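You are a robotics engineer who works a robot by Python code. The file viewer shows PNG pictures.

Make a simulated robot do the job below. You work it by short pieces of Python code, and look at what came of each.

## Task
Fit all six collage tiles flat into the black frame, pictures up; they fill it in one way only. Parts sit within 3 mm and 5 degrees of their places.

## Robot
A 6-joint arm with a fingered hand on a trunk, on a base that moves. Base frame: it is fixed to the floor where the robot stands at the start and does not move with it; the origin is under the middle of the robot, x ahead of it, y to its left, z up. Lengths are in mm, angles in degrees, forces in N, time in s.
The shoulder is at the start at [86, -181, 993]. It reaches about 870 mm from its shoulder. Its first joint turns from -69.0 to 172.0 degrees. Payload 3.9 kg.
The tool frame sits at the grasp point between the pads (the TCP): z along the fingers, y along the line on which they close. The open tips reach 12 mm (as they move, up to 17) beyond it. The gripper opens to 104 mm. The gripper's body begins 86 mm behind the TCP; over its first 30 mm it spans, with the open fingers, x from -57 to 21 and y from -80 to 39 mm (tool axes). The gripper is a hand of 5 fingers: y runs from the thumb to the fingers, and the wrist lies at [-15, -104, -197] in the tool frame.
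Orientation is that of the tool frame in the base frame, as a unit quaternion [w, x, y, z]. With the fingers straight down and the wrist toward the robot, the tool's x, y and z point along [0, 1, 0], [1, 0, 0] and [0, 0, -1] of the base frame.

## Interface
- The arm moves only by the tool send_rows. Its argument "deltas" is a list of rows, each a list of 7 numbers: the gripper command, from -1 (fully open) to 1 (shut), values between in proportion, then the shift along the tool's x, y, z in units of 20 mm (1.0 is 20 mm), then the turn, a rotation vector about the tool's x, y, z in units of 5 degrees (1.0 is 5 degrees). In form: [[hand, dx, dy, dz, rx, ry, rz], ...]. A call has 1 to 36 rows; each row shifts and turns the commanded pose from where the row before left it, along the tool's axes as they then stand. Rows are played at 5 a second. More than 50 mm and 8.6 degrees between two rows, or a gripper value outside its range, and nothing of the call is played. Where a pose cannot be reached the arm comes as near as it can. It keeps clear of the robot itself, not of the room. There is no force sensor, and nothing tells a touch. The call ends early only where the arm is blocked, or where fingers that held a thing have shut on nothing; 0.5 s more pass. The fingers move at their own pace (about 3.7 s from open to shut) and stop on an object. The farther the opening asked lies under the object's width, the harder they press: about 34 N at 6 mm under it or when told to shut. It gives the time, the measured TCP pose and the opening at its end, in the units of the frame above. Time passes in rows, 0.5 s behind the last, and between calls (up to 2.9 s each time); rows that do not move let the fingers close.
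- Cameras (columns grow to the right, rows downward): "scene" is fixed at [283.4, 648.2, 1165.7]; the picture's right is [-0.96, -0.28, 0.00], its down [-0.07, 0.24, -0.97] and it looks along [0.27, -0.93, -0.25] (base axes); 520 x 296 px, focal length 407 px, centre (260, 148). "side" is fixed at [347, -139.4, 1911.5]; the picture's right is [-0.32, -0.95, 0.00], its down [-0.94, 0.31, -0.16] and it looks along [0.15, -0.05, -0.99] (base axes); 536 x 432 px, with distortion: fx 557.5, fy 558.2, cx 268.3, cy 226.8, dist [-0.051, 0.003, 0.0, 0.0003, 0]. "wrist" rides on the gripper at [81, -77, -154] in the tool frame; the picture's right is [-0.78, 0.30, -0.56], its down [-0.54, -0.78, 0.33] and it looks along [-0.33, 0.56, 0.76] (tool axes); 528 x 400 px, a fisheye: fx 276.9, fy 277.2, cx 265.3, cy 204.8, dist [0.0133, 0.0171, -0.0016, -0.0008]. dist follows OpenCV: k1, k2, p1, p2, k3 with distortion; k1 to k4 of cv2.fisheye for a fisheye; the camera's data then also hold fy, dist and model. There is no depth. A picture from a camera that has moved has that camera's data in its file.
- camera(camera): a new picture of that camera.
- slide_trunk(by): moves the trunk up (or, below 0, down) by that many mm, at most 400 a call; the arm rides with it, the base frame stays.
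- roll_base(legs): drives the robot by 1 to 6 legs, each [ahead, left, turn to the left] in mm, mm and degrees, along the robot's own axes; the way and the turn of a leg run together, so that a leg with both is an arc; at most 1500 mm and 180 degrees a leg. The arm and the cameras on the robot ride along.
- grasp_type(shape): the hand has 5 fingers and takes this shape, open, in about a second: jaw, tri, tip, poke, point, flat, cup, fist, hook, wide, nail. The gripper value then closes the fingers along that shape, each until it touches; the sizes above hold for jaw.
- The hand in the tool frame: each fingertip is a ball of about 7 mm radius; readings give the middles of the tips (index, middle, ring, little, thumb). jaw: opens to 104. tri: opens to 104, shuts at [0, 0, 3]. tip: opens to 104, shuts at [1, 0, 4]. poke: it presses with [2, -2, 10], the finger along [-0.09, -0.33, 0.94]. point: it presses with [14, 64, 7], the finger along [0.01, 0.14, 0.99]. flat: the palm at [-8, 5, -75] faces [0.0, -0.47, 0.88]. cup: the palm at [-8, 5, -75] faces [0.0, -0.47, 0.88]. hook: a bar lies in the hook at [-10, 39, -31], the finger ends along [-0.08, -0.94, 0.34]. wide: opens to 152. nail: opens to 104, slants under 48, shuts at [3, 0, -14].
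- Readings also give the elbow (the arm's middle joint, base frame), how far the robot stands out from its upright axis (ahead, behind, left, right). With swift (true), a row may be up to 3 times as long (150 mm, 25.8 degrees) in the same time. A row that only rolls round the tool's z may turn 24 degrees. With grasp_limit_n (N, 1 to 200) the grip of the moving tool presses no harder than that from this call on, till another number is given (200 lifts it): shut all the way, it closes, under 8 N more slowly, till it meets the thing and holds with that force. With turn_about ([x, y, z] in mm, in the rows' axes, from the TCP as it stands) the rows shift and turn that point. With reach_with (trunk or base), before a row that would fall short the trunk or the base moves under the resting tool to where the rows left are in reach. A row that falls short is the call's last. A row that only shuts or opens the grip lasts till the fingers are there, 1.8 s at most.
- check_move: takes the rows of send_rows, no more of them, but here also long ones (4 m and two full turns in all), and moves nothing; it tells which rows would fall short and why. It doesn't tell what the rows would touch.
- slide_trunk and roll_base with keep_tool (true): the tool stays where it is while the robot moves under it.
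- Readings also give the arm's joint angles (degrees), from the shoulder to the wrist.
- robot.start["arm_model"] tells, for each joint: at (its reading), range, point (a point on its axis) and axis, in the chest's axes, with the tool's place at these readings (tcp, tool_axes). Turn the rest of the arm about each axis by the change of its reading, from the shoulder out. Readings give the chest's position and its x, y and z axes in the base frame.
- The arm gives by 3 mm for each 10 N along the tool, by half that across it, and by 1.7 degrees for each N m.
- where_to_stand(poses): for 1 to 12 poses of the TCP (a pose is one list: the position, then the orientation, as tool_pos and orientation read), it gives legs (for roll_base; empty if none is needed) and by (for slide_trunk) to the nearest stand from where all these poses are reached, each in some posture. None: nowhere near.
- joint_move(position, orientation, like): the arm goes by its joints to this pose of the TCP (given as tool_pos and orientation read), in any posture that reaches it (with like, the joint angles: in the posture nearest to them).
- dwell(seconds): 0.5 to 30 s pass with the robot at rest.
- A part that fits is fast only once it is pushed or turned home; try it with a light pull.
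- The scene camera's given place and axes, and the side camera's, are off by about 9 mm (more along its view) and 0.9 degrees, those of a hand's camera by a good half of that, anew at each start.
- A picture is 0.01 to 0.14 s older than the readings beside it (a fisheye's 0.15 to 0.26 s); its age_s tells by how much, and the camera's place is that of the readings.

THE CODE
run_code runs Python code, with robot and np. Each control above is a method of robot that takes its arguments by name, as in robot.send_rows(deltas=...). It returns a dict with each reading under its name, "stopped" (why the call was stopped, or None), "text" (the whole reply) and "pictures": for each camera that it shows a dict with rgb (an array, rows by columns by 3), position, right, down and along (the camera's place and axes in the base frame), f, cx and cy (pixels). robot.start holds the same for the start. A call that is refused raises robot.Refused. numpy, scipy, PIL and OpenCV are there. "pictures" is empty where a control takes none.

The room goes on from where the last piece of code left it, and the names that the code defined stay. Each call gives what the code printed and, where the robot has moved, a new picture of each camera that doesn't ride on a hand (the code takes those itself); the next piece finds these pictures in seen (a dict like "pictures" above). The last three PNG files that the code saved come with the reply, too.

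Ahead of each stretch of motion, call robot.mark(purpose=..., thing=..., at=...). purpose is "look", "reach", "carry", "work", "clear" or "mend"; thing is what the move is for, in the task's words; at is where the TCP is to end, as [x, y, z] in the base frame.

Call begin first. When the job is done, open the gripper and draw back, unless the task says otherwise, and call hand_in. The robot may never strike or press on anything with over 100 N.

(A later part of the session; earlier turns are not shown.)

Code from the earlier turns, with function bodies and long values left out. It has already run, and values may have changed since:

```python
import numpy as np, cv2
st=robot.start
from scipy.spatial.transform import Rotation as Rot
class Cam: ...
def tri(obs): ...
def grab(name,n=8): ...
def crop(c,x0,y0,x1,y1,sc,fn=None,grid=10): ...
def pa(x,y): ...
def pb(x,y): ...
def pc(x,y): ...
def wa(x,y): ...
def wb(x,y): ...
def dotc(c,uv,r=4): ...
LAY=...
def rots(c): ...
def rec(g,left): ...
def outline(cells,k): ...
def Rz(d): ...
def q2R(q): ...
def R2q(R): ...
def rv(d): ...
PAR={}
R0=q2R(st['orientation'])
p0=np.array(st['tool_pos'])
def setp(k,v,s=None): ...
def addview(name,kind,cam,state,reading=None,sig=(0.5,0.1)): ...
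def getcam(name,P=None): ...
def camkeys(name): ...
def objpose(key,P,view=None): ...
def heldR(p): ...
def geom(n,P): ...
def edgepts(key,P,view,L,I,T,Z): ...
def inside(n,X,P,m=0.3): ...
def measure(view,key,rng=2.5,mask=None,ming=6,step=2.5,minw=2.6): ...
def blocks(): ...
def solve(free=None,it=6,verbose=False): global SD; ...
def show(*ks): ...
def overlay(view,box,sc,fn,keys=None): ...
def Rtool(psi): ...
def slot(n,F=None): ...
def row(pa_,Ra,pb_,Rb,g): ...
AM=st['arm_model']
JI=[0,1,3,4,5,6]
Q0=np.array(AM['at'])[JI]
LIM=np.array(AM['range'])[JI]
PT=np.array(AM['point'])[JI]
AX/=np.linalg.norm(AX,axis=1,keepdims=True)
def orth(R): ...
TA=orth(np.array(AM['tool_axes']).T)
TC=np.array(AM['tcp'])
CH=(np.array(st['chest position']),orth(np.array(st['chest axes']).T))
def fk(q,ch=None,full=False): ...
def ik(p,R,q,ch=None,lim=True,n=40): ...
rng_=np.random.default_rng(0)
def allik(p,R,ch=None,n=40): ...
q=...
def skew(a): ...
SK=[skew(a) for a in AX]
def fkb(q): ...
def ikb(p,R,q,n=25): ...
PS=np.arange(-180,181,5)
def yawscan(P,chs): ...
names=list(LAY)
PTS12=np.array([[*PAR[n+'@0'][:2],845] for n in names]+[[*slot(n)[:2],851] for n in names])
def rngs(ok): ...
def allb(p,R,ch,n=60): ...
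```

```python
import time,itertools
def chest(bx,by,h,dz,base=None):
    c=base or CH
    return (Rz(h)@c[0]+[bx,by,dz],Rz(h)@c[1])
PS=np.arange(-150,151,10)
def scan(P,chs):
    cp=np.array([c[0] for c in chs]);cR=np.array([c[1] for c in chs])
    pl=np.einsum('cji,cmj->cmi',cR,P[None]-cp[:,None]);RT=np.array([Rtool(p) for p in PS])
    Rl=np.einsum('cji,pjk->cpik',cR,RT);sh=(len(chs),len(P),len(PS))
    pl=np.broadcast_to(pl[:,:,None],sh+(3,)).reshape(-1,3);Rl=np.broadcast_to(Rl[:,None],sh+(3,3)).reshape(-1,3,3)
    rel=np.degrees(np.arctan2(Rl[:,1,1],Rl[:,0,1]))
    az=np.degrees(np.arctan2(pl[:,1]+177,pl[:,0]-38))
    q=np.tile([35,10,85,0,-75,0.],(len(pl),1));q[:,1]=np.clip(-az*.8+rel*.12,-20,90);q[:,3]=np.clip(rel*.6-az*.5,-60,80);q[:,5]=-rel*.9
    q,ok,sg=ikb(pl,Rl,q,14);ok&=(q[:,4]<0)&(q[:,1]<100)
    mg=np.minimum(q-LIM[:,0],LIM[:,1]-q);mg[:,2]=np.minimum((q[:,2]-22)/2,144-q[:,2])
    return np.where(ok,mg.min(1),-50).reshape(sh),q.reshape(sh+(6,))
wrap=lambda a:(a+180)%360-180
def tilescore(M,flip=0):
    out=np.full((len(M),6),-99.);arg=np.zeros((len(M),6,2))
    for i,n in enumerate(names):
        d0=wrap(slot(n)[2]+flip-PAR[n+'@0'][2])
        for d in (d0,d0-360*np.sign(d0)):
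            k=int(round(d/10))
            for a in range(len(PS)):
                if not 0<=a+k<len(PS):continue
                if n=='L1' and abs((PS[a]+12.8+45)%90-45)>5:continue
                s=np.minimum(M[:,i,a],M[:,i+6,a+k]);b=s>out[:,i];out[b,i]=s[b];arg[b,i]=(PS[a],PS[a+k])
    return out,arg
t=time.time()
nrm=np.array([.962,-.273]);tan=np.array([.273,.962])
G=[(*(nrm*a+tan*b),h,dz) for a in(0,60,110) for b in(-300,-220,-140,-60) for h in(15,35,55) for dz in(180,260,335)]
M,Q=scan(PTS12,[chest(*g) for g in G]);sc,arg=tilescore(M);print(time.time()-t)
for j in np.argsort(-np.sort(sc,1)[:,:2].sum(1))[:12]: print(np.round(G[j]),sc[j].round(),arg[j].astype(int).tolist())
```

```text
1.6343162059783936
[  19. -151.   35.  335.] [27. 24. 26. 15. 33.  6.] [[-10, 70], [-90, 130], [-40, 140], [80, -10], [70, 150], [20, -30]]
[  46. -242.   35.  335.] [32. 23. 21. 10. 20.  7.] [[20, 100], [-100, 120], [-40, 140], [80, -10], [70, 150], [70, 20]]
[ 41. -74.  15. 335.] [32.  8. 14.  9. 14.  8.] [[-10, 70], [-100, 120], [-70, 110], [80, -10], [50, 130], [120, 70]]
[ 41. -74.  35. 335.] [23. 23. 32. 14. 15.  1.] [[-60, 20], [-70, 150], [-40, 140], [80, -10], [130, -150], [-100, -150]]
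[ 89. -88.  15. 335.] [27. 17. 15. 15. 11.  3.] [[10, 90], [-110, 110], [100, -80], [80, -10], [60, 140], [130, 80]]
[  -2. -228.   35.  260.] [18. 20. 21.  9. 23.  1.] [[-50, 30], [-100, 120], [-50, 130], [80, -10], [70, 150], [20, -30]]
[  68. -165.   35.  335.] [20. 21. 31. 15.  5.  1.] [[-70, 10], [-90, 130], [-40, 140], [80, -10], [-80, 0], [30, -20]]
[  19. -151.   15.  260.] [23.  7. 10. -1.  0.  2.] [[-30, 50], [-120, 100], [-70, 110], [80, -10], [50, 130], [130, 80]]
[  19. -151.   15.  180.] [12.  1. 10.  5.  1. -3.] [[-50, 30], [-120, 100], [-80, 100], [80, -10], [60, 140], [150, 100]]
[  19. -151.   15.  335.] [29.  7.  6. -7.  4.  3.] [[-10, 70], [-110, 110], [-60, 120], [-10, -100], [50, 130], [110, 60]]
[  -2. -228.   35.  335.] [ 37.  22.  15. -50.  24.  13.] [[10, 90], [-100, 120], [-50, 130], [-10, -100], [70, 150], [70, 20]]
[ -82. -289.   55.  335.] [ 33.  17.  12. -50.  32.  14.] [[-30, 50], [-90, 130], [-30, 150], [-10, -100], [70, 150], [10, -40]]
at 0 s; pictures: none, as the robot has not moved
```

```python
q=Q0.copy();pf,Rf=fk(Q0)
for dz in range(0,340,20):
    q,ok=ik(pf,Rf,q,chest(0,0,0,dz));print(dz,q.round(),ok)
G=[(*(nrm*a+tan*b),h,dz) for a in(-40,0,50,100) for b in(-380,-300,-220,-140,-60,0,60,120) for h in(-15,0,15,30,45,60) for dz in(220,280,330)]
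M,Q=scan(PTS12,[chest(*g) for g in G]);sc,arg=tilescore(M)
for grp in([3,4,5],[2,3,4,5],[0,1,2],[0,1],[0,1,2,4],[3,5]):
    print([names[i] for i in grp])
    for j in np.argsort(-sc[:,grp].min(1))[:5]: print('  ',np.round(G[j]),sc[j,grp].round(),arg[j,grp].astype(int).tolist())
```

```text
0 [  82.  109.  123.  121. -104.   32.] True
20 [ 102.   75.  128.  110. -115.   48.] False
40 [ 105.   77.  130.  116. -115.   53.] False
60 [  89.   91.  135.  108. -115.   41.] False
80 [  88.   89.  139.  105. -115.   42.] False
100 [  87.   88.  143.  103. -115.   43.] False
120 [  86.   86.  144.  101. -115.   44.] False
140 [  85.   84.  144.   99. -115.   47.] False
160 [  84.   83.  144.   98. -115.   49.] False
180 [  83.   81.  144.   96. -115.   52.] False
200 [  80.   79.  144.   95. -115.   54.] False
220 [  78.   77.  144.   93. -115.   56.] False
240 [  74.   76.  144.   92. -115.   58.] False
260 [  70.   73.  144.   90. -115.   60.] False
280 [  64.   71.  144.   88. -115.   60.] False
300 [  56.   69.  144.   85. -115.   60.] False
320 [  45.   66.  144.   80. -115.   60.] False
['L1', 'L2', 'U']
   [-22.  69.  30. 330.] [14. 25. 18.] [[-10, -100], [60, 140], [-60, -110]]
   [  14. -316.   60.  330.] [13. 22. 16.] [[80, -10], [130, -150], [0, -50]]
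   [  36. -239.   45.  330.] [16. 11. 13.] [[80, -10], [-60, 20], [40, -10]]
   [ -6. 126.  15. 330.] [10. 25. 25.] [[-10, -100], [-10, 70], [80, 30]]
   [ -6. 126.   0. 330.] [ 9. 17. 15.] [[-10, -100], [0, 80], [100, 50]]
['N', 'L1', 'L2', 'U']
   [-22.  69.  30. 330.] [11. 14. 25. 18.] [[-80, 100], [-10, -100], [60, 140], [-60, -110]]
   [  36. -239.   45.  330.] [30. 16. 11. 13.] [[-30, 150], [80, -10], [-60, 20], [40, -10]]
   [  14. -316.   60.  330.] [11. 13. 22. 16.] [[30, -150], [80, -10], [130, -150], [0, -50]]
   [ 48. -14.  15. 330.] [18. 16. 27.  9.] [[-70, 110], [80, -10], [50, 130], [120, 70]]
   [ 16.  58.  15. 330.] [12.  8. 32. 16.] [[-70, 110], [80, -10], [20, 100], [100, 50]]
['P1', 'P2', 'N']
   [ -12. -225.   45.  330.] [27. 27. 25.] [[-30, 50], [-90, 130], [-30, 150]]
   [  58. -162.   30.  330.] [26. 22. 24.] [[10, 90], [-100, 120], [-50, 130]]
   [ -60. -212.   45.  280.] [25. 23. 20.] [[-50, 30], [-90, 130], [-40, 140]]
   [  10. -148.   30.  330.] [35. 20. 20.] [[20, 100], [-90, 130], [-50, 130]]
   [  14. -316.   45.  330.] [32. 23. 19.] [[10, 90], [-90, 130], [-30, 150]]
['P1', 'P2']
   [ -12. -225.   45.  330.] [27. 27.] [[-30, 50], [-90, 130]]
   [ -34. -302.   45.  280.] [26. 27.] [[-30, 50], [-100, 120]]
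   [ -34. -302.   45.  330.] [38. 25.] [[0, 80], [-90, 130]]
   [  14. -316.   45.  330.] [32. 23.] [[10, 90], [-90, 130]]
   [ -60. -212.   45.  280.] [25. 23.] [[-50, 30], [-90, 130]]
['P1', 'P2', 'N', 'L2']
   [  58. -162.   30.  330.] [26. 22. 24. 24.] [[10, 90], [-100, 120], [-50, 130], [70, 150]]
   [  10. -148.   30.  330.] [35. 20. 20. 29.] [[20, 100], [-90, 130], [-50, 130], [70, 150]]
   [  14. -316.   45.  330.] [32. 23. 19. 25.] [[10, 90], [-90, 130], [-30, 150], [70, 150]]
   [  10. -148.   30.  280.] [18. 23. 24. 28.] [[-30, 50], [-100, 120], [-50, 130], [70, 150]]
   [ -34. -302.   45.  280.] [26. 27. 17. 29.] [[-30, 50], [-100, 120], [-40, 140], [70, 150]]
['L1', 'U']
   [-22.  69.  30. 330.] [14. 18.] [[-10, -100], [-60, -110]]
   [  14. -316.   60.  330.] [13. 16.] [[80, -10], [0, -50]]
   [  36. -239.   45.  330.] [16. 13.] [[80, -10], [40, -10]]
   [ -6. 126.  15. 330.] [10. 25.] [[-10, -100], [80, 30]]
   [ -6. 126.   0. 330.] [ 9. 15.] [[-10, -100], [100, 50]]
at 0 s; pictures: none, as the robot has not moved
```

```python
def simpath(q,poses,ch):
    out=[]
    for p,R in poses:
        pl=ch[1].T@(np.array(p,float)-ch[0]);q2,ok,sg=ikb(pl[None],(ch[1].T@R)[None],q[None],15)
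        out.append((q2[0],ok[0],sg[0],abs(q2[0]-q).max()));q=q2[0]
    return out
def summ(o):
    Qs=np.array([a[0] for a in o]);return dict(ok=all(a[1] for a in o),mg=round(float(np.minimum(Qs-LIM[:,0],LIM[:,1]-Qs).min()),1),sg=round(float(min(a[2] for a in o)),2),dq=round(float(max(a[3] for a in o)),1),end=Qs[-1].round().tolist())
for tgt in([450,-400,1100],[500,-350,1050],[520,-300,1020],[500,-250,1050],[520,-200,1000],[550,-300,1100]):
  for ps in(0,20,40):
    o=simpath(Q0.copy(),[(pf*(1-s)+s*np.array(tgt),Rtool(ps*s)) for s in np.linspace(0,1,12)],CH)
    o2=simpath(o[-1][0],[(np.array(tgt)-[0,0,dz],Rtool(ps)) for dz in range(0,335,15)],CH)
    print(tgt,ps,summ(o),summ(o2))
```

```text
[450, -400, 1100] 0 {'ok': True, 'mg': 7.4, 'sg': 0.07, 'dq': 5.3, 'end': [35.0, 140.0, 108.0, 134.0, -58.0, 13.0]} {'ok': False, 'mg': 6.8, 'sg': 0.0, 'dq': 36.0, 'end': [24.0, 63.0, 134.0, 62.0, -87.0, 34.0]}
[450, -400, 1100] 20 {'ok': True, 'mg': 8.1, 'sg': 0.07, 'dq': 5.3, 'end': [32.0, 139.0, 98.0, 150.0, -62.0, -16.0]} {'ok': False, 'mg': 8.1, 'sg': 0.0, 'dq': 35.4, 'end': [10.0, 93.0, 131.0, 82.0, -48.0, 16.0]}
[450, -400, 1100] 40 {'ok': False, 'mg': 0.0, 'sg': 0.07, 'dq': 7.9, 'end': [24.0, 140.0, 87.0, 164.0, -72.0, -44.0]} {'ok': False, 'mg': 0.0, 'sg': 0.01, 'dq': 21.1, 'end': [12.0, 94.0, 121.0, 98.0, -50.0, -12.0]}
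[500, -350, 1050] 0 {'ok': False, 'mg': 0.0, 'sg': 0.07, 'dq': 6.7, 'end': [24.0, 147.0, 113.0, 138.0, -41.0, 17.0]} {'ok': False, 'mg': 0.0, 'sg': 0.06, 'dq': 6.7, 'end': [-11.0, 99.0, 129.0, 39.0, -42.0, 69.0]}
[500, -350, 1050] 20 {'ok': True, 'mg': 0.0, 'sg': 0.07, 'dq': 6.9, 'end': [21.0, 147.0, 103.0, 157.0, -47.0, -18.0]} {'ok': False, 'mg': 0.0, 'sg': 0.01, 'dq': 13.2, 'end': [-6.0, 96.0, 126.0, 61.0, -34.0, 31.0]}
[500, -350, 1050] 40 {'ok': False, 'mg': 0.0, 'sg': 0.07, 'dq': 9.3, 'end': [15.0, 147.0, 91.0, 164.0, -59.0, -47.0]} {'ok': False, 'mg': 0.0, 'sg': 0.01, 'dq': 9.6, 'end': [-12.0, 120.0, 117.0, 126.0, -15.0, -30.0]}
[520, -300, 1020] 0 {'ok': False, 'mg': 0.0, 'sg': 0.07, 'dq': 8.4, 'end': [17.0, 147.0, 116.0, 149.0, -29.0, 16.0]} {'ok': False, 'mg': 0.0, 'sg': 0.08, 'dq': 11.6, 'end': [-28.0, 123.0, 124.0, 13.0, -30.0, 112.0]}
[520, -300, 1020] 20 {'ok': False, 'mg': 0.0, 'sg': 0.07, 'dq': 8.9, 'end': [15.0, 147.0, 107.0, 164.0, -36.0, -21.0]} {'ok': False, 'mg': 0.0, 'sg': 0.05, 'dq': 14.4, 'end': [-27.0, 119.0, 118.0, 14.0, -13.0, 91.0]}
[520, -300, 1020] 40 {'ok': False, 'mg': 0.0, 'sg': 0.07, 'dq': 10.5, 'end': [10.0, 147.0, 96.0, 164.0, -50.0, -50.0]} {'ok': False, 'mg': 0.0, 'sg': 0.11, 'dq': 4.8, 'end': [-29.0, 147.0, 95.0, 164.0, -22.0, -98.0]}
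[500, -250, 1050] 0 {'ok': False, 'mg': 0.0, 'sg': 0.07, 'dq': 9.9, 'end': [20.0, 147.0, 116.0, 164.0, -28.0, 3.0]} {'ok': False, 'mg': 0.0, 'sg': 0.0, 'dq': 46.6, 'end': [-17.0, 147.0, 94.0, 161.0, 1.0, -152.0]}
[500, -250, 1050] 20 {'ok': False, 'mg': 0.0, 'sg': 0.07, 'dq': 9.4, 'end': [18.0, 147.0, 110.0, 164.0, -35.0, -25.0]} {'ok': False, 'mg': 0.0, 'sg': 0.0, 'dq': 68.7, 'end': [-23.0, 147.0, 129.0, 163.0, 22.0, -21.0]}
[500, -250, 1050] 40 {'ok': False, 'mg': 0.0, 'sg': 0.07, 'dq': 9.6, 'end': [14.0, 147.0, 100.0, 164.0, -49.0, -50.0]} {'ok': False, 'mg': 0.0, 'sg': 0.08, 'dq': 4.7, 'end': [-23.0, 147.0, 104.0, 164.0, -17.0, -105.0]}
[520, -200, 1000] 0 {'ok': False, 'mg': 0.0, 'sg': 0.03, 'dq': 95.1, 'end': [17.0, 146.0, 134.0, 91.0, -8.0, 82.0]} {'ok': False, 'mg': 0.0, 'sg': 0.04, 'dq': 20.0, 'end': [-37.0, 147.0, 124.0, -1.0, -35.0, 152.0]}
[520, -200, 1000] 20 {'ok': False, 'mg': 0.0, 'sg': 0.07, 'dq': 12.9, 'end': [9.0, 147.0, 113.0, 164.0, -21.0, -44.0]} {'ok': False, 'mg': 0.0, 'sg': 0.02, 'dq': 131.4, 'end': [-36.0, 146.0, 115.0, -28.0, -19.0, 156.0]}
[520, -200, 1000] 40 {'ok': False, 'mg': 0.0, 'sg': 0.07, 'dq': 12.6, 'end': [7.0, 147.0, 105.0, 164.0, -37.0, -61.0]} {'ok': False, 'mg': 0.0, 'sg': 0.11, 'dq': 3.5, 'end': [-35.0, 147.0, 95.0, 164.0, -21.0, -119.0]}
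[550, -300, 1100] 0 {'ok': False, 'mg': 0.0, 'sg': 0.07, 'dq': 12.5, 'end': [13.0, 147.0, 97.0, 164.0, -42.0, 2.0]} {'ok': False, 'mg': 0.0, 'sg': 0.06, 'dq': 13.9, 'end': [-16.0, 129.0, 125.0, 37.0, -27.0, 97.0]}
[550, -300, 1100] 20 {'ok': False, 'mg': 0.0, 'sg': 0.07, 'dq': 12.2, 'end': [10.0, 147.0, 89.0, 164.0, -50.0, -27.0]} {'ok': False, 'mg': 0.0, 'sg': 0.0, 'dq': 23.2, 'end': [-16.0, 147.0, 116.0, 163.0, 2.0, -26.0]}
[550, -300, 1100] 40 {'ok': False, 'mg': 0.0, 'sg': 0.07, 'dq': 11.9, 'end': [5.0, 147.0, 78.0, 164.0, -65.0, -50.0]} {'ok': False, 'mg': 0.0, 'sg': 0.16, 'dq': 3.0, 'end': [-20.0, 147.0, 96.0, 164.0, -26.0, -81.0]}
at 0 s; pictures: none, as the robot has not moved
```

```python
robot.mark(purpose='reach',thing='U-shaped collage tile',at=[584,73,900])
r=robot.slide_trunk(by=320);print(r['text'])
LAST=r
```

```text
clock: 4.5
tool_pos: [283.1, -400.8, 1430.6]
orientation: [0.002, 0.707, 0.707, -0.001]
gripper_width: 103.8
shape: jaw
fingertips: [[5.3, 57.5, 2.9], [-10.7, 59.3, 3.5], [-27.5, 58.8, 0.0], [-43.6, 57.1, -19.1], [-0.1, -58.7, 2.4]]
joint angles: [46.9, 115.1, 0.0, 122.4, 116.2, -85.5, 28.8]
elbow: [-72.1, -480.8, 1454.0]
trunk travel left (down, up): [-439.0, 18.0]
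robot x, y, heading: [-0.8, 1.9, 0.2]
stands out: [360.0, 284.0, 284.0, 565.0]
chest position: [-30.1, -3.6, 1334.6]
chest axes: [[1.0, 0.0, -0.0005], [0.0, 1.0, 0.0037], [0.0005, -0.0037, 1.0]]
at 5 s; pictures: scene, side
```

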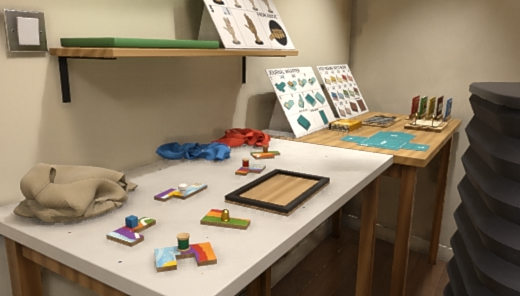

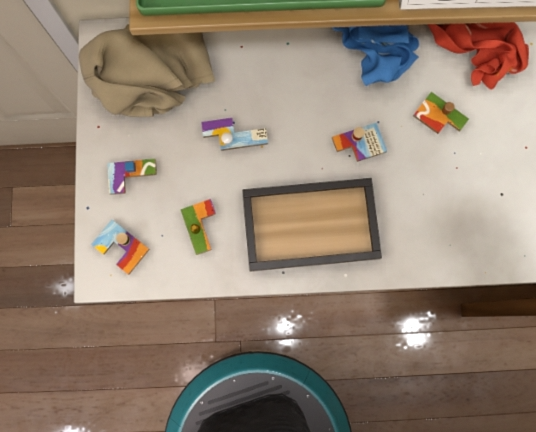

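```python
CH=(np.array(r['chest position']),orth(np.array(r['chest axes']).T))
print(fk(np.array(r['joint angles'])[JI])[0])
W1=grab('wrist',6);R1=q2R(r['orientation']);print((W1.pos-np.array(r['tool_pos']))@R1,R1.T@W1.R)
crop(W1,0,0,528,400,2.5,'a.png',grid=50)
G=[(*(nrm*a+tan*b),h,0) for a in(30,70,110,150) for b in range(-340,181,40) for h in(-15,0,15,25,35,45,60)]
M,Q=scan(PTS12,[chest(*g) for g in G]);sc,arg=tilescore(M)
for grp in([0,1,2,3,4,5],[3,4,5],[2,3,4,5],[0,1,2],[0,1],[0,1,2,4],[3,5]):
    print([names[i] for i in grp])
    for j in np.argsort(-sc[:,grp].min(1))[:6]: print('  ',np.round(G[j]),sc[j,grp].round(),arg[j,grp].astype(int).tolist())
```

```text
[ 282.91129858 -397.0851721  1433.19898532]
[  80.64514971  -77.08171657 -154.55277027] [[-0.77644836 -0.53520027 -0.33269898]
 [ 0.29657976 -0.77616204  0.55642873]
 [-0.55602912  0.33336639  0.76137932]]
['P1', 'P2', 'N', 'L1', 'L2', 'U']
   [100. -49.  25.   0.] [34. 14. 20. 14. 29. 11.] [[10, 90], [-90, 130], [-60, 120], [80, -10], [50, 130], [140, 90]]
   [  95. -214.   45.    0.] [24. 12. 27. 13. 21. 10.] [[-50, 30], [-130, 90], [-30, 150], [80, -10], [70, 150], [40, -10]]
   [128. -99.  25.   0.] [31. 22. 21. 16. 23. 10.] [[20, 100], [-100, 120], [-60, 120], [80, -10], [70, 150], [150, 100]]
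   [ 117. -137.   25.    0.] [32. 20. 17.  9. 14. 10.] [[10, 90], [-110, 110], [-60, 120], [80, -10], [60, 140], [130, 80]]
   [150. -22.  15.   0.] [33. 11. 19. 19. 22.  8.] [[10, 90], [-100, 120], [-70, 110], [80, -10], [60, 140], [120, 70]]
   [ 106. -176.   35.    0.] [26. 25. 23. 12. 24.  6.] [[0, 80], [-100, 120], [-40, 140], [80, -10], [70, 150], [60, 10]]
['L1', 'L2', 'U']
   [ 78. 165.  25.   0.] [21. 17. 18.] [[-10, -100], [70, 150], [-50, -100]]
   [122.  28.  15.   0.] [15. 27. 14.] [[80, -10], [40, 120], [110, 60]]
   [ 78. 165.  15.   0.] [13. 23. 24.] [[-10, -100], [-10, 70], [70, 20]]
   [116. 154.  15.   0.] [12. 24. 16.] [[-10, -100], [20, 100], [100, 50]]
   [193. 132.   0.   0.] [21. 24. 11.] [[80, -10], [20, 100], [90, 40]]
   [155. 143.   0.   0.] [11. 23. 14.] [[80, -10], [10, 90], [80, 30]]
['N', 'L1', 'L2', 'U']
   [122.  28.  15.   0.] [18. 15. 27. 14.] [[-70, 110], [80, -10], [40, 120], [110, 60]]
   [193. 132.   0.   0.] [16. 21. 24. 11.] [[-90, 90], [80, -10], [20, 100], [90, 40]]
   [100. -49.  25.   0.] [20. 14. 29. 11.] [[-60, 120], [80, -10], [50, 130], [140, 90]]
   [116. 154.  15.   0.] [10. 12. 24. 16.] [[-90, 90], [-10, -100], [20, 100], [100, 50]]
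   [  95. -214.   45.    0.] [27. 13. 21. 10.] [[-30, 150], [80, -10], [70, 150], [40, -10]]
   [ 78. 165.  25.   0.] [10. 21. 17. 18.] [[50, -130], [-10, -100], [70, 150], [-50, -100]]
['P1', 'P2', 'N']
   [139. -60.  25.   0.] [24. 23. 26.] [[0, 80], [-90, 130], [-50, 130]]
   [ 106. -176.   35.    0.] [26. 25. 23.] [[0, 80], [-100, 120], [-40, 140]]
   [150. -22.  25.   0.] [25. 23. 30.] [[40, 120], [-80, 140], [-50, 130]]
   [  79. -126.   35.    0.] [27. 24. 23.] [[-20, 60], [-90, 130], [-40, 140]]
   [ 89. -88.  35.   0.] [24. 22. 27.] [[-70, 10], [-90, 130], [-40, 140]]
   [128. -99.  25.   0.] [31. 22. 21.] [[20, 100], [-100, 120], [-60, 120]]
['P1', 'P2']
   [  46. -242.   45.    0.] [32. 27.] [[-10, 70], [-90, 130]]
   [ 106. -176.   35.    0.] [26. 25.] [[0, 80], [-100, 120]]
   [  79. -126.   35.    0.] [27. 24.] [[-20, 60], [-90, 130]]
   [139. -60.  25.   0.] [24. 23.] [[0, 80], [-90, 130]]
   [150. -22.  25.   0.] [25. 23.] [[40, 120], [-80, 140]]
   [ 89. -88.  35.   0.] [24. 22.] [[-70, 10], [-90, 130]]
['P1', 'P2', 'N', 'L2']
   [139. -60.  25.   0.] [24. 23. 26. 30.] [[0, 80], [-90, 130], [-50, 130], [70, 150]]
   [ 106. -176.   35.    0.] [26. 25. 23. 24.] [[0, 80], [-100, 120], [-40, 140], [70, 150]]
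   [  79. -126.   35.    0.] [27. 24. 23. 25.] [[-20, 60], [-90, 130], [-40, 140], [60, 140]]
   [128. -99.  25.   0.] [31. 22. 21. 23.] [[20, 100], [-100, 120], [-60, 120], [70, 150]]
   [  84. -253.   45.    0.] [27. 21. 22. 25.] [[-40, 40], [-100, 120], [-30, 150], [70, 150]]
   [ 117. -137.   35.    0.] [22. 19. 28. 24.] [[-60, 20], [-80, 140], [-40, 140], [70, 150]]
['L1', 'U']
   [ 78. 165.  25.   0.] [21. 18.] [[-10, -100], [-50, -100]]
   [  84. -253.   60.    0.] [18. 15.] [[80, -10], [0, -50]]
   [122.  28.  15.   0.] [15. 14.] [[80, -10], [110, 60]]
   [ 78. 165.  15.   0.] [13. 24.] [[-10, -100], [70, 20]]
   [ 67. 126.  25.   0.] [12. 14.] [[-10, -100], [-50, -100]]
   [116. 154.  15.   0.] [12. 16.] [[-10, -100], [100, 50]]
at 5 s; pictures: a.png
```

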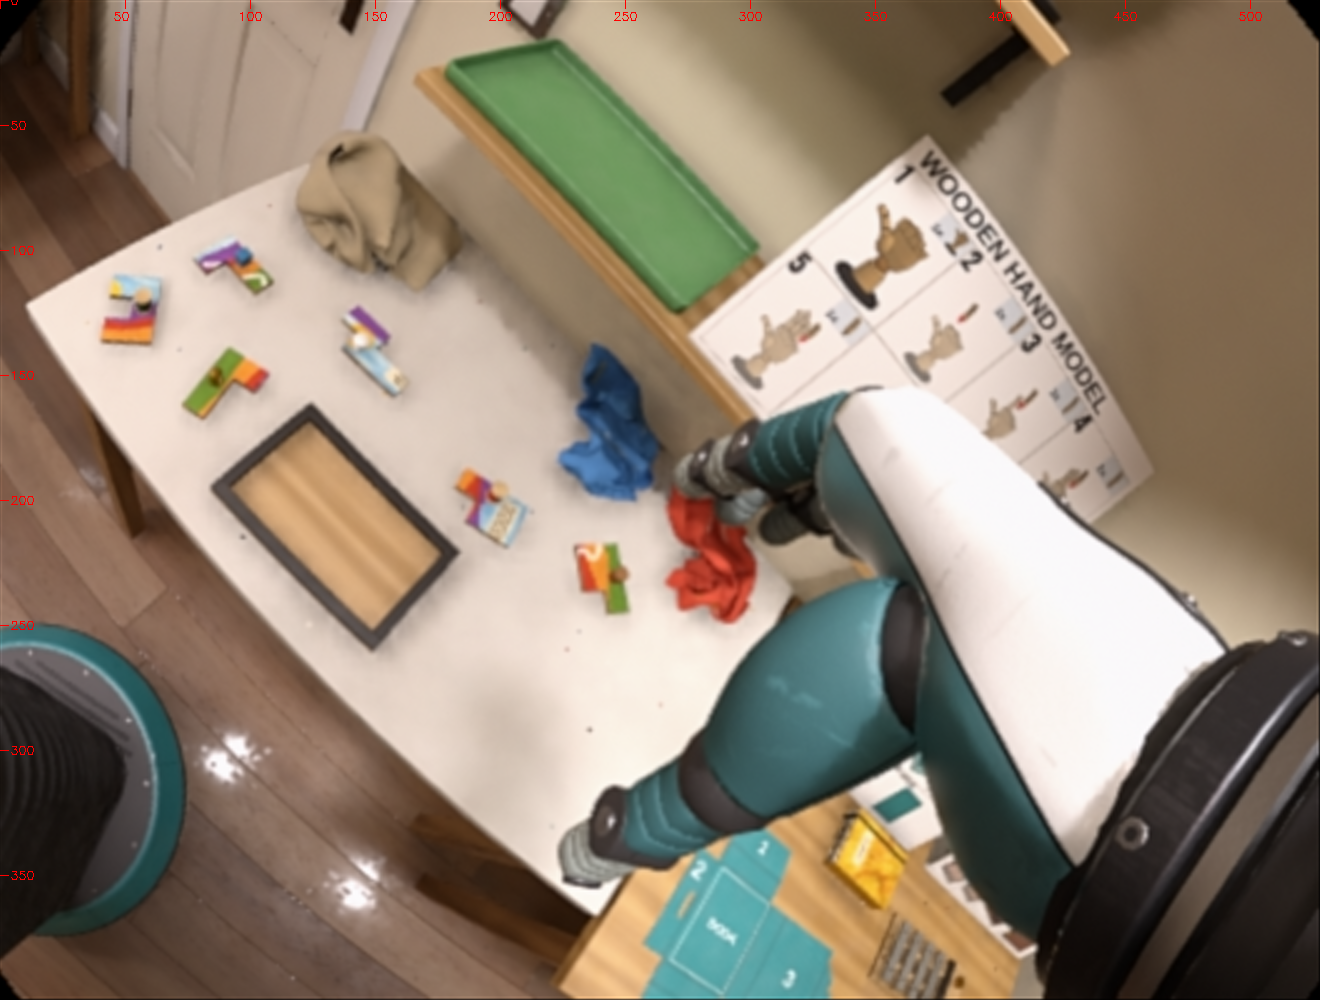

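```python
SH0=np.array([809,-84.]);SHd=np.array([587,-877.])-SH0;SHL=np.linalg.norm(SHd);SHd/=SHL;SHn=np.array([-SHd[1],SHd[0]])
def shelfd(X):
    a=(X[...,:2]-SH0)@SHd;b=(X[...,:2]-SH0)@SHn;z=X[...,2]
    da=np.maximum(np.maximum(-a,a-SHL),0);db=np.maximum(-b,0);top=np.where(a>330,1380,1185);dz=np.maximum(np.maximum(1140-z,z-top),0)
    return np.sqrt(da**2+db**2+dz**2)
def armclear(q,ch):
    p,R,ps,ax=fkb(q);W=ps[:,4];F=ps[:,3]+ax[:,3]*((W-ps[:,3])*ax[:,3]).sum(1,keepdims=True);cam=p+R@np.array([81,-77,-165.])
    segs=[(ps[:,1],ps[:,2],65),(ps[:,2],ps[:,3],65),(ps[:,3],F,60),(F,W+(W-F)*.5,55),(cam,cam,40)];d=1e9
    for A,B,rr in segs:
        for s in np.linspace(0,1,5): d=np.minimum(d,shelfd((A*(1-s)+B*s)@ch[1].T+ch[0])-rr)
    return d
def simb(q,A,B,pa_,pb_,ch,n=16):
    """batch: straight paths A->B with heading pa_->pb_"""
    ok=np.ones(len(q),bool);mg=np.full(len(q),99.);sg=mg.copy();cl=np.full(len(q),999.);tr=np.zeros(len(q))
    for s in np.linspace(0,1,n):
        p=(A*(1-s)+B*s-ch[0])@ch[1];R=ch[1].T@np.array([Rtool(x) for x in pa_*(1-s)+pb_*s])
        q2,o,g=ikb(np.broadcast_to(p,(len(q),3)),R,q,7);ok&=o;tr+=abs(q2-q).max(1);q=q2
        mg=np.minimum(mg,np.minimum(q-LIM[:,0],LIM[:,1]-q).min(1));sg=np.minimum(sg,g);cl=np.minimum(cl,armclear(q,ch))
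    return q,ok,mg,sg,cl,tr
def options(ch,verbose=True):
    M,Q=scan(PTS12,[ch]);res={}
    for i,n in enumerate(names):
        d0=wrap(slot(n)[2]-PAR[n+'@0'][2]);res[n]=[]
        for d in (d0,d0-360*np.sign(d0)):
            if abs(d)>230: continue
            a=np.where(M[0,i]>0)[0]
            if n=='L1':a=a[abs((PS[a]+12.8+45)%90-45)<=5]
            if not len(a):continue
            q,ok,mg,sg,cl,tr=simb(Q[0,i,a],PTS12[i]+[0,0,45],PTS12[i+6]+[0,0,55],PS[a]*1.,PS[a]+d,ch)
            q,ok2,mg2,sg2,_,_=simb(q,PTS12[i+6]+[0,0,55],PTS12[i+6],PS[a]+d,PS[a]+d,ch,3)
            for j in np.where(ok&ok2&(np.minimum(mg,mg2)>3)&(sg>.1))[0]: res[n].append((int(PS[a[j]]),int(PS[a[j]]+d),int(min(mg[j],mg2[j],M[0,i,a[j]]*2)),round(float(min(sg[j],sg2[j])),2),int(cl[j])))
        if verbose: print('  ',n,res[n])
    return res
for g in[(100,-49,25),(128,-99,25),(135,-50,22),(150,-22,15),(122,28,15),(155,143,0),(106,-176,35),(60,-330,10)]:
    print(g);options(chest(*g,0))
```

```text
(100, -49, 25)
   P1 [(-110, -33, 4, 0.28, 17), (-100, -23, 8, 0.29, 32), (-90, -13, 12, 0.3, 45), (-80, -3, 17, 0.28, 49), (-70, 6, 16, 0.25, 57), (-60, 16, 15, 0.22, 68), (-50, 26, 15, 0.18, 81), (-40, 36, 16, 0.13, 95), (50, 126, 12, 0.12, 51), (60, 136, 3, 0.15, 32)]
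   P2 []
   N [(-60, 116, 24, 0.11, 57), (-50, 126, 20, 0.16, 47), (-40, 136, 12, 0.19, 40), (-30, 146, 4, 0.21, 35)]
   L1 [(80, -10, 11, 0.12, 43)]
   L2 [(90, 165, 11, 0.11, 108), (100, 175, 3, 0.14, 102)]
   U []
(128, -99, 25)
   P1 [(-90, -13, 6, 0.32, 45), (-80, -3, 11, 0.31, 49), (-70, 6, 15, 0.3, 57), (-60, 16, 13, 0.27, 68), (-50, 26, 13, 0.24, 81), (-40, 36, 12, 0.21, 95), (-30, 46, 13, 0.16, 100), (-20, 56, 14, 0.1, 99)]
   P2 []
   N [(-60, 116, 21, 0.12, 54), (-50, 126, 21, 0.17, 45), (-40, 136, 14, 0.2, 38), (-30, 146, 5, 0.22, 33), (110, -73, 4, 0.24, -31), (120, -63, 9, 0.19, -41)]
   L1 [(80, -10, 8, 0.22, 42)]
   L2 [(80, 155, 17, 0.1, 111), (90, 165, 7, 0.14, 106)]
   U []
(135, -50, 22)
   P1 [(-100, -23, 5, 0.31, 33), (-90, -13, 10, 0.31, 45), (-80, -3, 14, 0.29, 49), (-70, 6, 13, 0.26, 57), (-60, 16, 12, 0.23, 68), (-50, 26, 12, 0.19, 81), (-40, 36, 12, 0.14, 95)]
   P2 []
   N [(-60, 116, 23, 0.1, 57), (-50, 126, 21, 0.15, 47), (-40, 136, 12, 0.18, 39), (-30, 146, 4, 0.21, 34), (110, -73, 5, 0.22, -34), (120, -63, 7, 0.18, -42)]
   L1 [(80, -10, 8, 0.15, 43)]
   L2 [(90, 165, 10, 0.11, 107)]
   U []
(150, -22, 15)
   P1 [(-110, -33, 5, 0.34, 20), (-100, -23, 9, 0.33, 36), (-90, -13, 13, 0.31, 45), (-80, -3, 15, 0.29, 49), (-70, 6, 13, 0.27, 57), (-60, 16, 12, 0.25, 68), (-50, 26, 12, 0.23, 81), (-40, 36, 13, 0.21, 95), (-30, 46, 14, 0.18, 104), (-20, 56, 16, 0.15, 103), (-10, 66, 18, 0.13, 100), (0, 76, 21, 0.11, 94), (10, 86, 24, 0.11, 87), (20, 96, 27, 0.13, 81), (30, 106, 18, 0.15, 75), (40, 116, 9, 0.18, 68)]
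   P2 []
   N [(-80, 96, 17, 0.13, 49), (-70, 106, 18, 0.17, 56), (-60, 116, 18, 0.2, 57), (-50, 126, 10, 0.23, 47), (100, -83, 4, 0.25, -24), (110, -73, 9, 0.21, -38)]
   L1 [(80, -10, 9, 0.16, 45)]
   L2 [(70, 145, 16, 0.12, 120), (80, 155, 6, 0.16, 114)]
   U []
(122, 28, 15)
   P1 [(-130, -53, 3, 0.2, -5), (-120, -43, 7, 0.24, 7), (-110, -33, 12, 0.28, 22), (-100, -23, 16, 0.3, 37), (-90, -13, 19, 0.29, 45), (-80, -3, 18, 0.27, 49), (-70, 6, 17, 0.24, 57), (-60, 16, 17, 0.22, 68), (-50, 26, 18, 0.2, 81), (-40, 36, 19, 0.17, 95), (-30, 46, 20, 0.14, 107), (-20, 56, 23, 0.12, 106), (-10, 66, 25, 0.12, 104), (0, 76, 29, 0.13, 100), (10, 86, 32, 0.15, 96), (20, 96, 29, 0.17, 91), (30, 106, 20, 0.19, 85), (40, 116, 10, 0.19, 66)]
   P2 []
   N [(-90, 86, 17, 0.12, 45), (-80, 96, 21, 0.16, 49), (-70, 106, 22, 0.19, 56), (-60, 116, 13, 0.21, 60), (-50, 126, 5, 0.23, 50)]
   L1 []
   L2 [(60, 135, 21, 0.1, 130), (70, 145, 13, 0.14, 123), (80, 155, 5, 0.16, 116)]
   U []
(155, 143, 0)
   P1 [(-100, -23, 0, 0.2, 44), (-90, -13, 14, 0.25, 45), (-80, -3, 22, 0.28, 49), (-70, 6, 24, 0.27, 57), (-60, 16, 25, 0.26, 68), (-50, 26, 27, 0.25, 81), (-40, 36, 29, 0.25, 95), (-30, 46, 32, 0.26, 110), (-20, 56, 36, 0.27, 123), (-10, 66, 33, 0.25, 117), (0, 76, 27, 0.22, 106), (10, 86, 17, 0.18, 90)]
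   P2 []
   N [(-100, 76, 2, 0.2, 34), (-90, 86, 13, 0.17, 45), (-80, 96, 5, 0.14, 49)]
   L1 [(-10, -100, 4, 0.36, 159)]
   L2 [(10, 85, 22, 0.14, 196), (20, 95, 21, 0.18, 182), (30, 105, 13, 0.2, 169), (40, 115, 6, 0.21, 157)]
   U [(90, 43, 6, 0.14, 160)]
(106, -176, 35)
   P1 [(-80, -3, 5, 0.28, 49), (-70, 6, 10, 0.26, 57), (-60, 16, 17, 0.24, 68), (-50, 26, 15, 0.22, 81), (-40, 36, 14, 0.19, 95), (-30, 46, 14, 0.14, 98)]
   P2 []
   N [(-50, 126, 23, 0.1, 43), (-40, 136, 25, 0.15, 36), (-30, 146, 15, 0.18, 31), (-20, 156, 6, 0.21, 27), (120, -63, 4, 0.2, -38)]
   L1 [(80, -10, 10, 0.27, 40)]
   L2 [(90, 165, 14, 0.13, 105), (100, 175, 3, 0.16, 100)]
   U []
(60, -330, 10)
   P1 []
   P2 []
   N []
   L1 []
   L2 []
   U []
at 5 s; pictures: none, as the robot has not moved
```

```python
def dets(q):
    pp,RR,ps,ax=fkb(np.atleast_2d(q));return np.linalg.det(np.concatenate([np.cross(ax,pp[:,None]-ps)/300,ax],2))
ch=chest(0,0,0,0)
for P in([400,-450,850],[400,-300,850],[400,-150,850],[550,-450,850],[550,-300,850],[550,-150,850]):
    print(P)
    for psi in range(-150,151,30):
        print('  ',psi,' | '.join('%s %.2f'%(q.round().astype(int),s*np.sign(dets(q)[0])) for q,s in allb(P,Rtool(psi),ch)))
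```

```text
[400, -450, 850]
   -150 [  31   16   53  -11 -113  136] -0.26
   -120 [  19   15   70  -20 -104  110] -0.37
   -90 [  8  17  84 -20 -91  87] -0.43
   -60 [ -1  23  94 -10 -75  65] -0.42
   -30 [ -9  33  99   9 -59  42] -0.39 | [  -8   53   90 -150   51 -140] 0.32
   0 [-12  44  98  39 -47   7] -0.32 | [ -10   54   78 -113   37  164] 0.22
   30 [ -5  49  89  72 -54 -39] -0.29 | [ -1  50  64 -91  53 112] 0.30
   60 [ 11  45  73  80 -78 -76] -0.25 | [ 14  46  46 -96  77  79] 0.24
   90 [  28   37   53   67 -101 -109] -0.17 | [  34   41   25 -116   95   47] 0.14
   120 [  50   29   21   38 -107 -147] -0.01
   150 
[400, -300, 850]
   -150 
   -120 [  17   -4   75  -37 -110  114] -0.43
   -90 [  8  -5  87 -42 -94  87] -0.48 | [  7  12 101 154 106 -99] 0.39
   -60 [ -1  -3  98 -35 -79  61] -0.44
   -30 [ -7   4 106 -15 -68  33] -0.42
   0 [ -9  16 110  13 -63   6] -0.39 | [  -9   40  100 -146   53 -172] 0.34
   30 [ -7  28 108  42 -65 -24] -0.36 | [  -5   40   88 -116   53  140] 0.32
   60 [  2  31  99  62 -78 -56] -0.38 | [   4   37   75 -106   71  102] 0.38
   90 [ 14  27  86  64 -99 -85] -0.34 | [  16   33   62 -113   93   74] 0.34
   120 [  26   28   52 -129  109   46] 0.29
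   150 
[400, -150, 850]
   -150 
   -120 [  18  -23   68  -52 -110  123] -0.38
   -90 [   6  -17  101  125  101 -103] 0.40
   -60 [  -3  -14  111  136   85 -129] 0.36
   -30 [  -7   -3  114  160   74 -152] 0.37
   0 [ -7 -18 110 -14 -65  -6] -0.40
   30 [ -4  -6 111  13 -76 -32] -0.39 | [  -4   18  101 -145   64  150] 0.39
   60 [  3   3 106  34 -88 -54] -0.40 | [   4   19   89 -128   75  116] 0.44
   90 [  12    4   96   43 -104  -79] -0.44 | [  13   17   77 -127   93   88] 0.44
   120 [  22   12   66 -137  110   60] 0.38
   150 
[550, -450, 850]
   -150 
   -120 
   -90 [ 43  11  30 -31 -72  92] -0.16 | [  42   22   43  160   79 -101] 0.20
   -60 [ 30  14  53 -19 -63  61] -0.30
   -30 [ 24  20  63   3 -55  26] -0.35 | [  25   34   58 -159   51 -164] 0.30
   0 [ 26  27  62  33 -54 -15] -0.28 | [  28   36   43 -127   46  144] 0.22
   30 [ 40  30  41  54 -64 -61] -0.13 | [  49   34    5 -112   56   87] 0.03
   60 
   90 
   120 
   150 
[550, -300, 850]
   -150 
   -120 
   -90 [ 37  -4  43 -40 -84  98] -0.25 | [ 36   7  59 149  92 -96] 0.28
   -60 [ 26  -2  62 -35 -72  67] -0.36 | [  25   12   74  160   79 -123] 0.41
   -30 [ 20   3  74 -17 -62  33] -0.41
   0 [ 19  10  78  11 -61  -2] -0.45 | [  20   25   70 -151   55  170] 0.34
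   30 [ 24  16  73  37 -68 -38] -0.35 | [  26   26   54 -127   59  125] 0.29
   60 [ 37  18  53  50 -80 -73] -0.21 | [  40   25   29 -122   72   85] 0.17
   90 
   120 
   150 
[550, -150, 850]
   -150 
   -120 
   -90 [ 41 -18  32 -49 -87 111] -0.19 | [ 39  -9  54 136  96 -87] 0.22
   -60 [ 27 -18  56 -52 -74  77] -0.33 | [  26   -8   75  140   83 -119] 0.37
   -30 [ 20 -16  70 -38 -61  41] -0.37 | [  19   -2   83  160   70 -148] 0.47
   0 [ 18 -11  79 -12 -60   2] -0.42
   30 [ 22  -3  79  15 -68 -31] -0.44 | [  23   11   68 -147   61  140] 0.36
   60 [ 31   2  68  34 -80 -61] -0.33 | [  32   12   50 -134   71  104] 0.29
   90 [ 46   2  42  39 -89 -93] -0.15 | [  50   11   19 -136   80   69] 0.10
   120 
   150
at 5 s; pictures: none, as the robot has not moved
```

```python
ch=chest(155,143,0,0)
M,Q=scan(PTS12,[ch])
for i,ps,d in((5,90,-47),(4,10,75),(0,0,77)):
    a=list(PS).index(ps);q=Q[0,i,a]
    o=simpath(q,[(PTS12[i]*(1-s)+PTS12[i+6]*s+[0,0,50],Rtool(ps+d*s)) for s in np.linspace(0,1,9)],ch)
    print(names[i],q.round())
    for x in o: print('  ',x[0].round(),x[1],round(x[2],2))
print(PTS12,SK[0],AX,LIM)
```

```text
U [  17.   -9.   87.   29. -101.  -81.]
   [  18.  -10.   95.   30. -109.  -76.] True 0.42
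   [  14.    0.  102.   39. -107.  -69.] True 0.4
   [  10.   12.  106.   50. -102.  -63.] True 0.38
   [  6.  25. 108.  60. -93. -57.] True 0.36
   [  1.  38. 107.  69. -82. -54.] True 0.31
   [ -5.  50. 105.  79. -71. -53.] True 0.26
   [-11.  61. 100.  90. -60. -56.] True 0.21
   [-16.  69.  93. 101. -53. -61.] True 0.17
   [-17.  73.  84. 111. -51. -67.] True 0.15
L2 [ -6.  -0. 110.   6. -68. -11.]
   [ -4.  -1. 118.   6. -77. -10.] True 0.35
   [ -8.  14. 121.  22. -76. -11.] True 0.32
   [-12.  30. 121.  39. -69. -14.] True 0.29
   [-16.  45. 119.  55. -60. -21.] True 0.25
   [-20.  58. 115.  73. -52. -34.] True 0.2
   [-22.  68. 110.  91. -50. -52.] True 0.16
   [-21.  72. 103. 105. -55. -70.] True 0.14
   [-18.  72.  95. 110. -65. -85.] True 0.15
   [-13.  70.  87. 109. -77. -97.] True 0.16
P1 [ 25.  40.  50.  55. -51. -33.]
   [ 21.  45.  62.  55. -56. -23.] True 0.22
   [ 15.  47.  70.  62. -58. -29.] True 0.24
   [ 11.  48.  76.  67. -60. -35.] True 0.26
   [  8.  49.  81.  72. -63. -41.] True 0.26
   [  6.  50.  85.  76. -66. -47.] True 0.27
   [  5.  49.  89.  78. -71. -53.] True 0.27
   [  4.  48.  92.  79. -76. -58.] True 0.28
   [  4.  46.  96.  79. -81. -63.] True 0.29
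   [  5.  42.  99.  78. -88. -68.] True 0.3
[[ 639.95825161 -430.83068096  845.        ]
 [ 635.17686381 -623.58307385  845.        ]
 [ 712.86302687 -178.88009957  845.        ]
 [ 719.35871816   21.10769554  845.        ]
 [ 560.95632615  -64.72309294  845.        ]
 [ 583.71770932   73.1598232   845.        ]
 [ 536.49011607 -193.34629241  851.        ]
 [ 466.75062946 -210.26049465  851.        ]
 [ 539.03988546 -325.6430492   851.        ]
 [ 483.6648317  -279.99998126  851.        ]
 [ 438.02176376 -335.37503502  851.        ]
 [ 493.39681751 -381.01810296  851.        ]] [[ 0.         -0.00359997 -0.99999292]
 [ 0.00359997  0.          0.00109999]
 [ 0.99999292 -0.00109999  0.        ]] [[-0.00109999 -0.99999292  0.00359997]
 [-0.13290311 -0.00340008 -0.9911232 ]
 [-0.93467881  0.33309245  0.12419718]
 [ 0.29228066  0.52116552  0.80184694]
 [ 0.31061365 -0.84473713  0.43581916]
 [ 0.8100875  -0.00459993 -0.58629095]] [[ -66.  170.]
 [ -23.  147.]
 [   2.  144.]
 [-164.  164.]
 [-115.  115.]
 [-172.  172.]]
at 5 s; pictures: none, as the robot has not moved
```

```python
def scanA(P,ch):
    M,Q=scan(P,[ch]);d=dets(Q.reshape(-1,6)).reshape(M.shape);M[d>0]=-50;return M[0],Q[0]
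def options(ch,which=range(6),verbose=False):
    M,Q=scanA(PTS12,ch);rows=[]
    for i in which:
        n=names[i];d0=wrap(slot(n)[2]-PAR[n+'@0'][2])
        for d in (d0,d0-360*np.sign(d0)):
            if abs(d)>230: continue
            for a in np.where(M[i]>-2)[0]:
                if n=='L1' and abs((PS[a]+12.8+45)%90-45)>5: continue
                if abs(PS[a]+d)<=175: rows.append((i,a,d))
    res={names[i]:[] for i in which}
    if not rows: return res
    I=np.array([r[0] for r in rows]);A=np.array([r[1] for r in rows]);D=np.array([r[2] for r in rows])
    q,ok,mg,sg,cl,tr=simb(Q[I,A],PTS12[I]+[0,0,35],PTS12[I+6]+[0,0,50],PS[A]*1.,PS[A]+D,ch,12)
    q,ok2,mg2,sg2,_,_=simb(q,PTS12[I+6]+[0,0,50],PTS12[I+6],PS[A]+D,PS[A]+D,ch,2)
    mg=np.minimum(np.minimum(mg,mg2),np.minimum(Q[I,A]-LIM[:,0],LIM[:,1]-Q[I,A]).min(1));sg=np.minimum(sg,sg2)
    for j in np.where(ok&ok2&(mg>2)&(sg>.09)&(cl>15))[0]:
        res[names[I[j]]].append((int(PS[A[j]]),int(PS[A[j]]+D[j]),int(mg[j]),round(float(sg[j]),2),int(cl[j]),int(Q[I[j],A[j],2])))
    if verbose:
        for n in res:print('  ',n,res[n])
    return res
qual=lambda o:min(o[2]/10,(o[3]-.05)/.15,o[4]/40,(o[5]-15)/25)
t=time.time()
G=[(*(nrm*a+tan*b),h,0) for a in(0,40,80,120,160) for b in range(-300,241,60) for h in(-25,-15,-5,5,15,25,35)]
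RES=[options(chest(*g)) for g in G];print(time.time()-t)
SC=np.array([[max([qual(o) for o in r_[n]],default=-1) for n in names] for r_ in RES])
for grp in([0,1,2,3,4,5],[0,2,3,4,5],[2,3,4,5],[3,4,5],[0,1,2],[0,1],[1],[5],[3],[0,2,3,4]):
    print([names[i] for i in grp])
    for j in np.argsort(-SC[:,grp].min(1))[:3]: print('  ',np.round(G[j]),SC[j,grp].round(2),[max(RES[j][names[i]],key=qual,default=None) for i in grp])
```

```text
22.143800258636475
['P1', 'P2', 'N', 'L1', 'L2', 'U']
   [ -82. -289.  -25.    0.] [-1. -1. -1. -1. -1. -1.] [None, None, None, None, None, None]
   [ -82. -289.  -15.    0.] [-1. -1. -1. -1. -1. -1.] [None, None, None, None, None, None]
   [ -82. -289.   -5.    0.] [-1. -1. -1. -1. -1. -1.] [None, None, None, None, None, None]
['P1', 'N', 'L1', 'L2', 'U']
   [165. 140.  -5.   0.] [1.68 0.68 0.92 1.2  0.6 ] [(-40, 36, 31, 0.31, 102, 57), (-90, 86, 8, 0.17, 55, 32), (80, -10, 17, 0.19, 49, 38), (20, 95, 14, 0.23, 183, 108), (80, 33, 6, 0.19, 182, 89)]
   [132.  25.   5.   0.] [1.8  0.96 0.76 1.13 0.4 ] [(0, 76, 24, 0.32, 114, 77), (-80, 96, 14, 0.28, 58, 39), (80, -10, 15, 0.2, 54, 34), (40, 115, 13, 0.22, 150, 106), (110, 63, 4, 0.13, 135, 67)]
   [126. 151.   5.   0.] [1.2  0.47 0.4  0.9  0.6 ] [(-60, 16, 28, 0.23, 76, 47), (-90, 86, 15, 0.12, 54, 28), (-10, -100, 4, 0.32, 160, 67), (40, 115, 9, 0.19, 155, 106), (100, 53, 6, 0.15, 148, 80)]
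['N', 'L1', 'L2', 'U']
   [165. 140.  -5.   0.] [0.68 0.92 1.2  0.6 ] [(-90, 86, 8, 0.17, 55, 32), (80, -10, 17, 0.19, 49, 38), (20, 95, 14, 0.23, 183, 108), (80, 33, 6, 0.19, 182, 89)]
   [132.  25.   5.   0.] [0.96 0.76 1.13 0.4 ] [(-80, 96, 14, 0.28, 58, 39), (80, -10, 15, 0.2, 54, 34), (40, 115, 13, 0.22, 150, 106), (110, 63, 4, 0.13, 135, 67)]
   [126. 151.   5.   0.] [0.47 0.4  0.9  0.6 ] [(-90, 86, 15, 0.12, 54, 28), (-10, -100, 4, 0.32, 160, 67), (40, 115, 9, 0.19, 155, 106), (100, 53, 6, 0.15, 148, 80)]
['L1', 'L2', 'U']
   [104. 220.  -5.   0.] [1.2  1.07 1.27] [(-10, -100, 12, 0.33, 161, 50), (-110, -34, 11, 0.21, 145, 57), (40, -6, 14, 0.24, 251, 89)]
   [142. 209.  -5.   0.] [1.   0.87 1.07] [(-10, -100, 10, 0.4, 161, 64), (-20, 55, 19, 0.18, 242, 101), (60, 13, 16, 0.21, 216, 92)]
   [ 49. 173.   5.   0.] [0.88 0.8  1.2 ] [(-10, -100, 11, 0.27, 158, 37), (-20, 55, 24, 0.17, 247, 89), (20, -26, 14, 0.23, 253, 85)]
['P1', 'P2', 'N']
   [ -82. -289.  -25.    0.] [-1. -1. -1.] [None, None, None]
   [ -82. -289.  -15.    0.] [-1. -1. -1.] [None, None, None]
   [ -82. -289.   -5.    0.] [-1. -1. -1.] [None, None, None]
['P1', 'P2']
   [ -43. -300.   25.    0.] [1.87 0.3 ] [(0, 76, 23, 0.33, 104, 63), (40, -96, 3, 0.14, 24, 24)]
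   [ 138. -101.   15.    0.] [ 1.7 -1. ] [(-50, 26, 17, 0.31, 88, 91), None]
   [ 138. -101.   25.    0.] [ 1.5 -1. ] [(-70, 6, 15, 0.3, 66, 93), None]
['P2']
   [ -43. -300.   25.    0.] [0.3] [(40, -96, 3, 0.14, 24, 24)]
   [ 138. -101.   15.    0.] [-1.] [None]
   [ 138. -101.   25.    0.] [-1.] [None]
['U']
   [ 66. 231.   5.   0.] [1.33] [(-10, -56, 14, 0.25, 200, 88)]
   [104. 220.  -5.   0.] [1.27] [(40, -6, 14, 0.24, 251, 89)]
   [ 49. 173.   5.   0.] [1.2] [(20, -26, 14, 0.23, 253, 85)]
['L1']
   [ 66. 231.   5.   0.] [1.32] [(-10, -100, 14, 0.33, 161, 48)]
   [104. 220.  -5.   0.] [1.2] [(-10, -100, 12, 0.33, 161, 50)]
   [219. 187. -15.   0.] [1.12] [(80, -10, 12, 0.23, 45, 49)]
['P1', 'N', 'L1', 'L2']
   [170.  14.   5.   0.] [1.53 1.2  1.   0.93] [(10, 86, 20, 0.28, 104, 85), (-90, 86, 12, 0.24, 52, 47), (80, -10, 11, 0.2, 54, 56), (50, 125, 12, 0.19, 138, 111)]
   [115. -33.  15.   0.] [1.67 1.33 1.   0.87] [(-60, 16, 18, 0.3, 76, 80), (-70, 106, 18, 0.25, 65, 49), (80, -10, 13, 0.22, 53, 40), (60, 135, 16, 0.18, 128, 104)]
   [ 121. -159.   25.    0.] [1.7  1.27 0.8  0.93] [(-50, 26, 17, 0.32, 88, 96), (-60, 116, 15, 0.24, 54, 53), (80, -10, 12, 0.22, 50, 35), (70, 145, 12, 0.19, 118, 100)]
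at 5 s; pictures: none, as the robot has not moved
```

```python
def single(ch,P,psis,lift=40):
    global PS
    old=PS;PS=np.array(psis);M,Q=scanA(np.array([P]),ch);PS=old;ps=np.array(psis,float)
    q,ok,mg,sg,cl,_=simb(Q[0],np.array(P),np.array(P)+[0,0,lift],ps,ps,ch,3)
    return [(int(ps[j]),0,int(mg[j]),round(float(sg[j]),2),int(cl[j]),int(Q[0,j,2])) for j in range(len(ps)) if ok[j] and M[0,j]>-20]
G1=[(*(nrm*a+tan*b),h,0) for a in(80,100,120,140,160) for b in range(-180,61,30) for h in(0,5,10,15,20,25)]
out=[]
for g in G1:
    ch=chest(*g);r_=options(ch,[0,2]);r_['P2']=single(ch,PTS12[1],[10,20,30])
    b=[max(r_[n],key=qual,default=None) for n in r_];out.append((min(qual(x) if x else -1 for x in b),np.round(g),b))
for o in sorted(out,key=lambda o:-o[0])[:8]:print(o)
G2=[(*(nrm*a+tan*b),h,0) for a in(0,20,40,60,80,100) for b in range(150,301,30) for h in(-10,-5,0,5,10)]
out=[]
for g in G2:
    ch=chest(*g);r_=options(ch,[3,4,5]);r_['P2']=single(ch,PTS12[7],[-127])
    b=[max(r_[n],key=qual,default=None) for n in r_];out.append((min(qual(x) if x else -1 for x in b),np.round(g),b))
for o in sorted(out,key=lambda o:-o[0])[:8]:print(o)
```

```text
(0.8666666666666667, array([146., -73.,  10.,   0.]), [(-50, 26, 18, 0.3, 88, 88), (-80, 96, 9, 0.28, 58, 41), (10, 0, 58, 0.18, 61, 60)])
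(0.8, array([118., -96.,  15.,   0.]), [(-50, 26, 20, 0.32, 88, 87), (-70, 106, 12, 0.29, 65, 42), (10, 0, 55, 0.17, 67, 63)])
(0.8, array([ 129., -130.,   15.,    0.]), [(-30, 46, 20, 0.31, 112, 95), (-70, 106, 8, 0.29, 65, 40), (20, 0, 51, 0.17, 58, 70)])
(0.7333333333333334, array([  72., -114.,   20.,    0.]), [(-50, 26, 25, 0.35, 88, 80), (-60, 116, 11, 0.26, 57, 34), (10, 0, 55, 0.16, 67, 57)])
(0.7333333333333334, array([  91., -119.,   20.,    0.]), [(-60, 16, 19, 0.35, 76, 82), (-60, 116, 14, 0.29, 57, 42), (20, 0, 54, 0.16, 49, 57)])
(0.7333333333333334, array([ 99., -90.,  15.,   0.]), [(-60, 16, 19, 0.35, 76, 79), (-70, 106, 14, 0.26, 65, 34), (10, 0, 53, 0.16, 62, 55)])
(0.7333333333333334, array([ 102., -154.,   20.,    0.]), [(-40, 36, 19, 0.33, 102, 91), (-60, 116, 12, 0.29, 55, 40), (30, 0, 50, 0.16, 37, 64)])
(0.7333333333333334, array([ 138., -101.,   15.,    0.]), [(-50, 26, 17, 0.31, 88, 91), (-80, 96, 11, 0.25, 58, 41), (20, 0, 51, 0.16, 48, 63)])
(0.8, array([101., 283., -10.,   0.]), [(-10, -100, 14, 0.28, 161, 39), (-100, -24, 14, 0.28, 158, 55), (10, -36, 11, 0.22, 236, 87), (-127, 0, 8, 0.33, 169, 59)])
(0.7, array([ 82., 289.,  -5.,   0.]), [(-10, -100, 20, 0.27, 161, 37), (-110, -34, 15, 0.25, 145, 48), (-10, -56, 12, 0.23, 200, 85), (-127, 0, 7, 0.31, 169, 58)])
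(0.6, array([ 93., 254., -10.,   0.]), [(-10, -100, 12, 0.26, 161, 35), (-60, 15, 12, 0.23, 228, 74), (30, -16, 12, 0.21, 259, 83), (-127, 0, 6, 0.34, 169, 60)])
(0.5, array([ 74., 260.,  -5.,   0.]), [(-10, -100, 17, 0.25, 161, 33), (-100, -24, 16, 0.25, 158, 52), (10, -36, 13, 0.25, 236, 85), (-127, 0, 5, 0.33, 169, 59)])
(0.5, array([ 85., 225., -10.,   0.]), [(-10, -100, 9, 0.23, 161, 29), (-40, 35, 11, 0.2, 261, 79), (40, -6, 10, 0.22, 253, 79), (-127, 0, 5, 0.35, 169, 61)])
(0.5, array([120., 278., -10.,   0.]), [(-10, -100, 14, 0.33, 161, 49), (-110, -34, 14, 0.27, 145, 56), (20, -26, 13, 0.23, 253, 91), (-127, 0, 5, 0.37, 169, 66)])
(0.4, array([ 66., 231.,  -5.,   0.]), [(-10, -100, 14, 0.22, 161, 27), (-100, -24, 13, 0.27, 158, 49), (30, -16, 14, 0.23, 266, 81), (-127, 0, 4, 0.34, 169, 60)])
(0.4, array([101., 283.,  -5.,   0.]), [(-10, -100, 19, 0.33, 161, 48), (-110, -34, 13, 0.21, 145, 55), (0, -46, 13, 0.25, 218, 91), (-127, 0, 4, 0.35, 169, 65)])
at 5 s; pictures: none, as the robot has not moved
```

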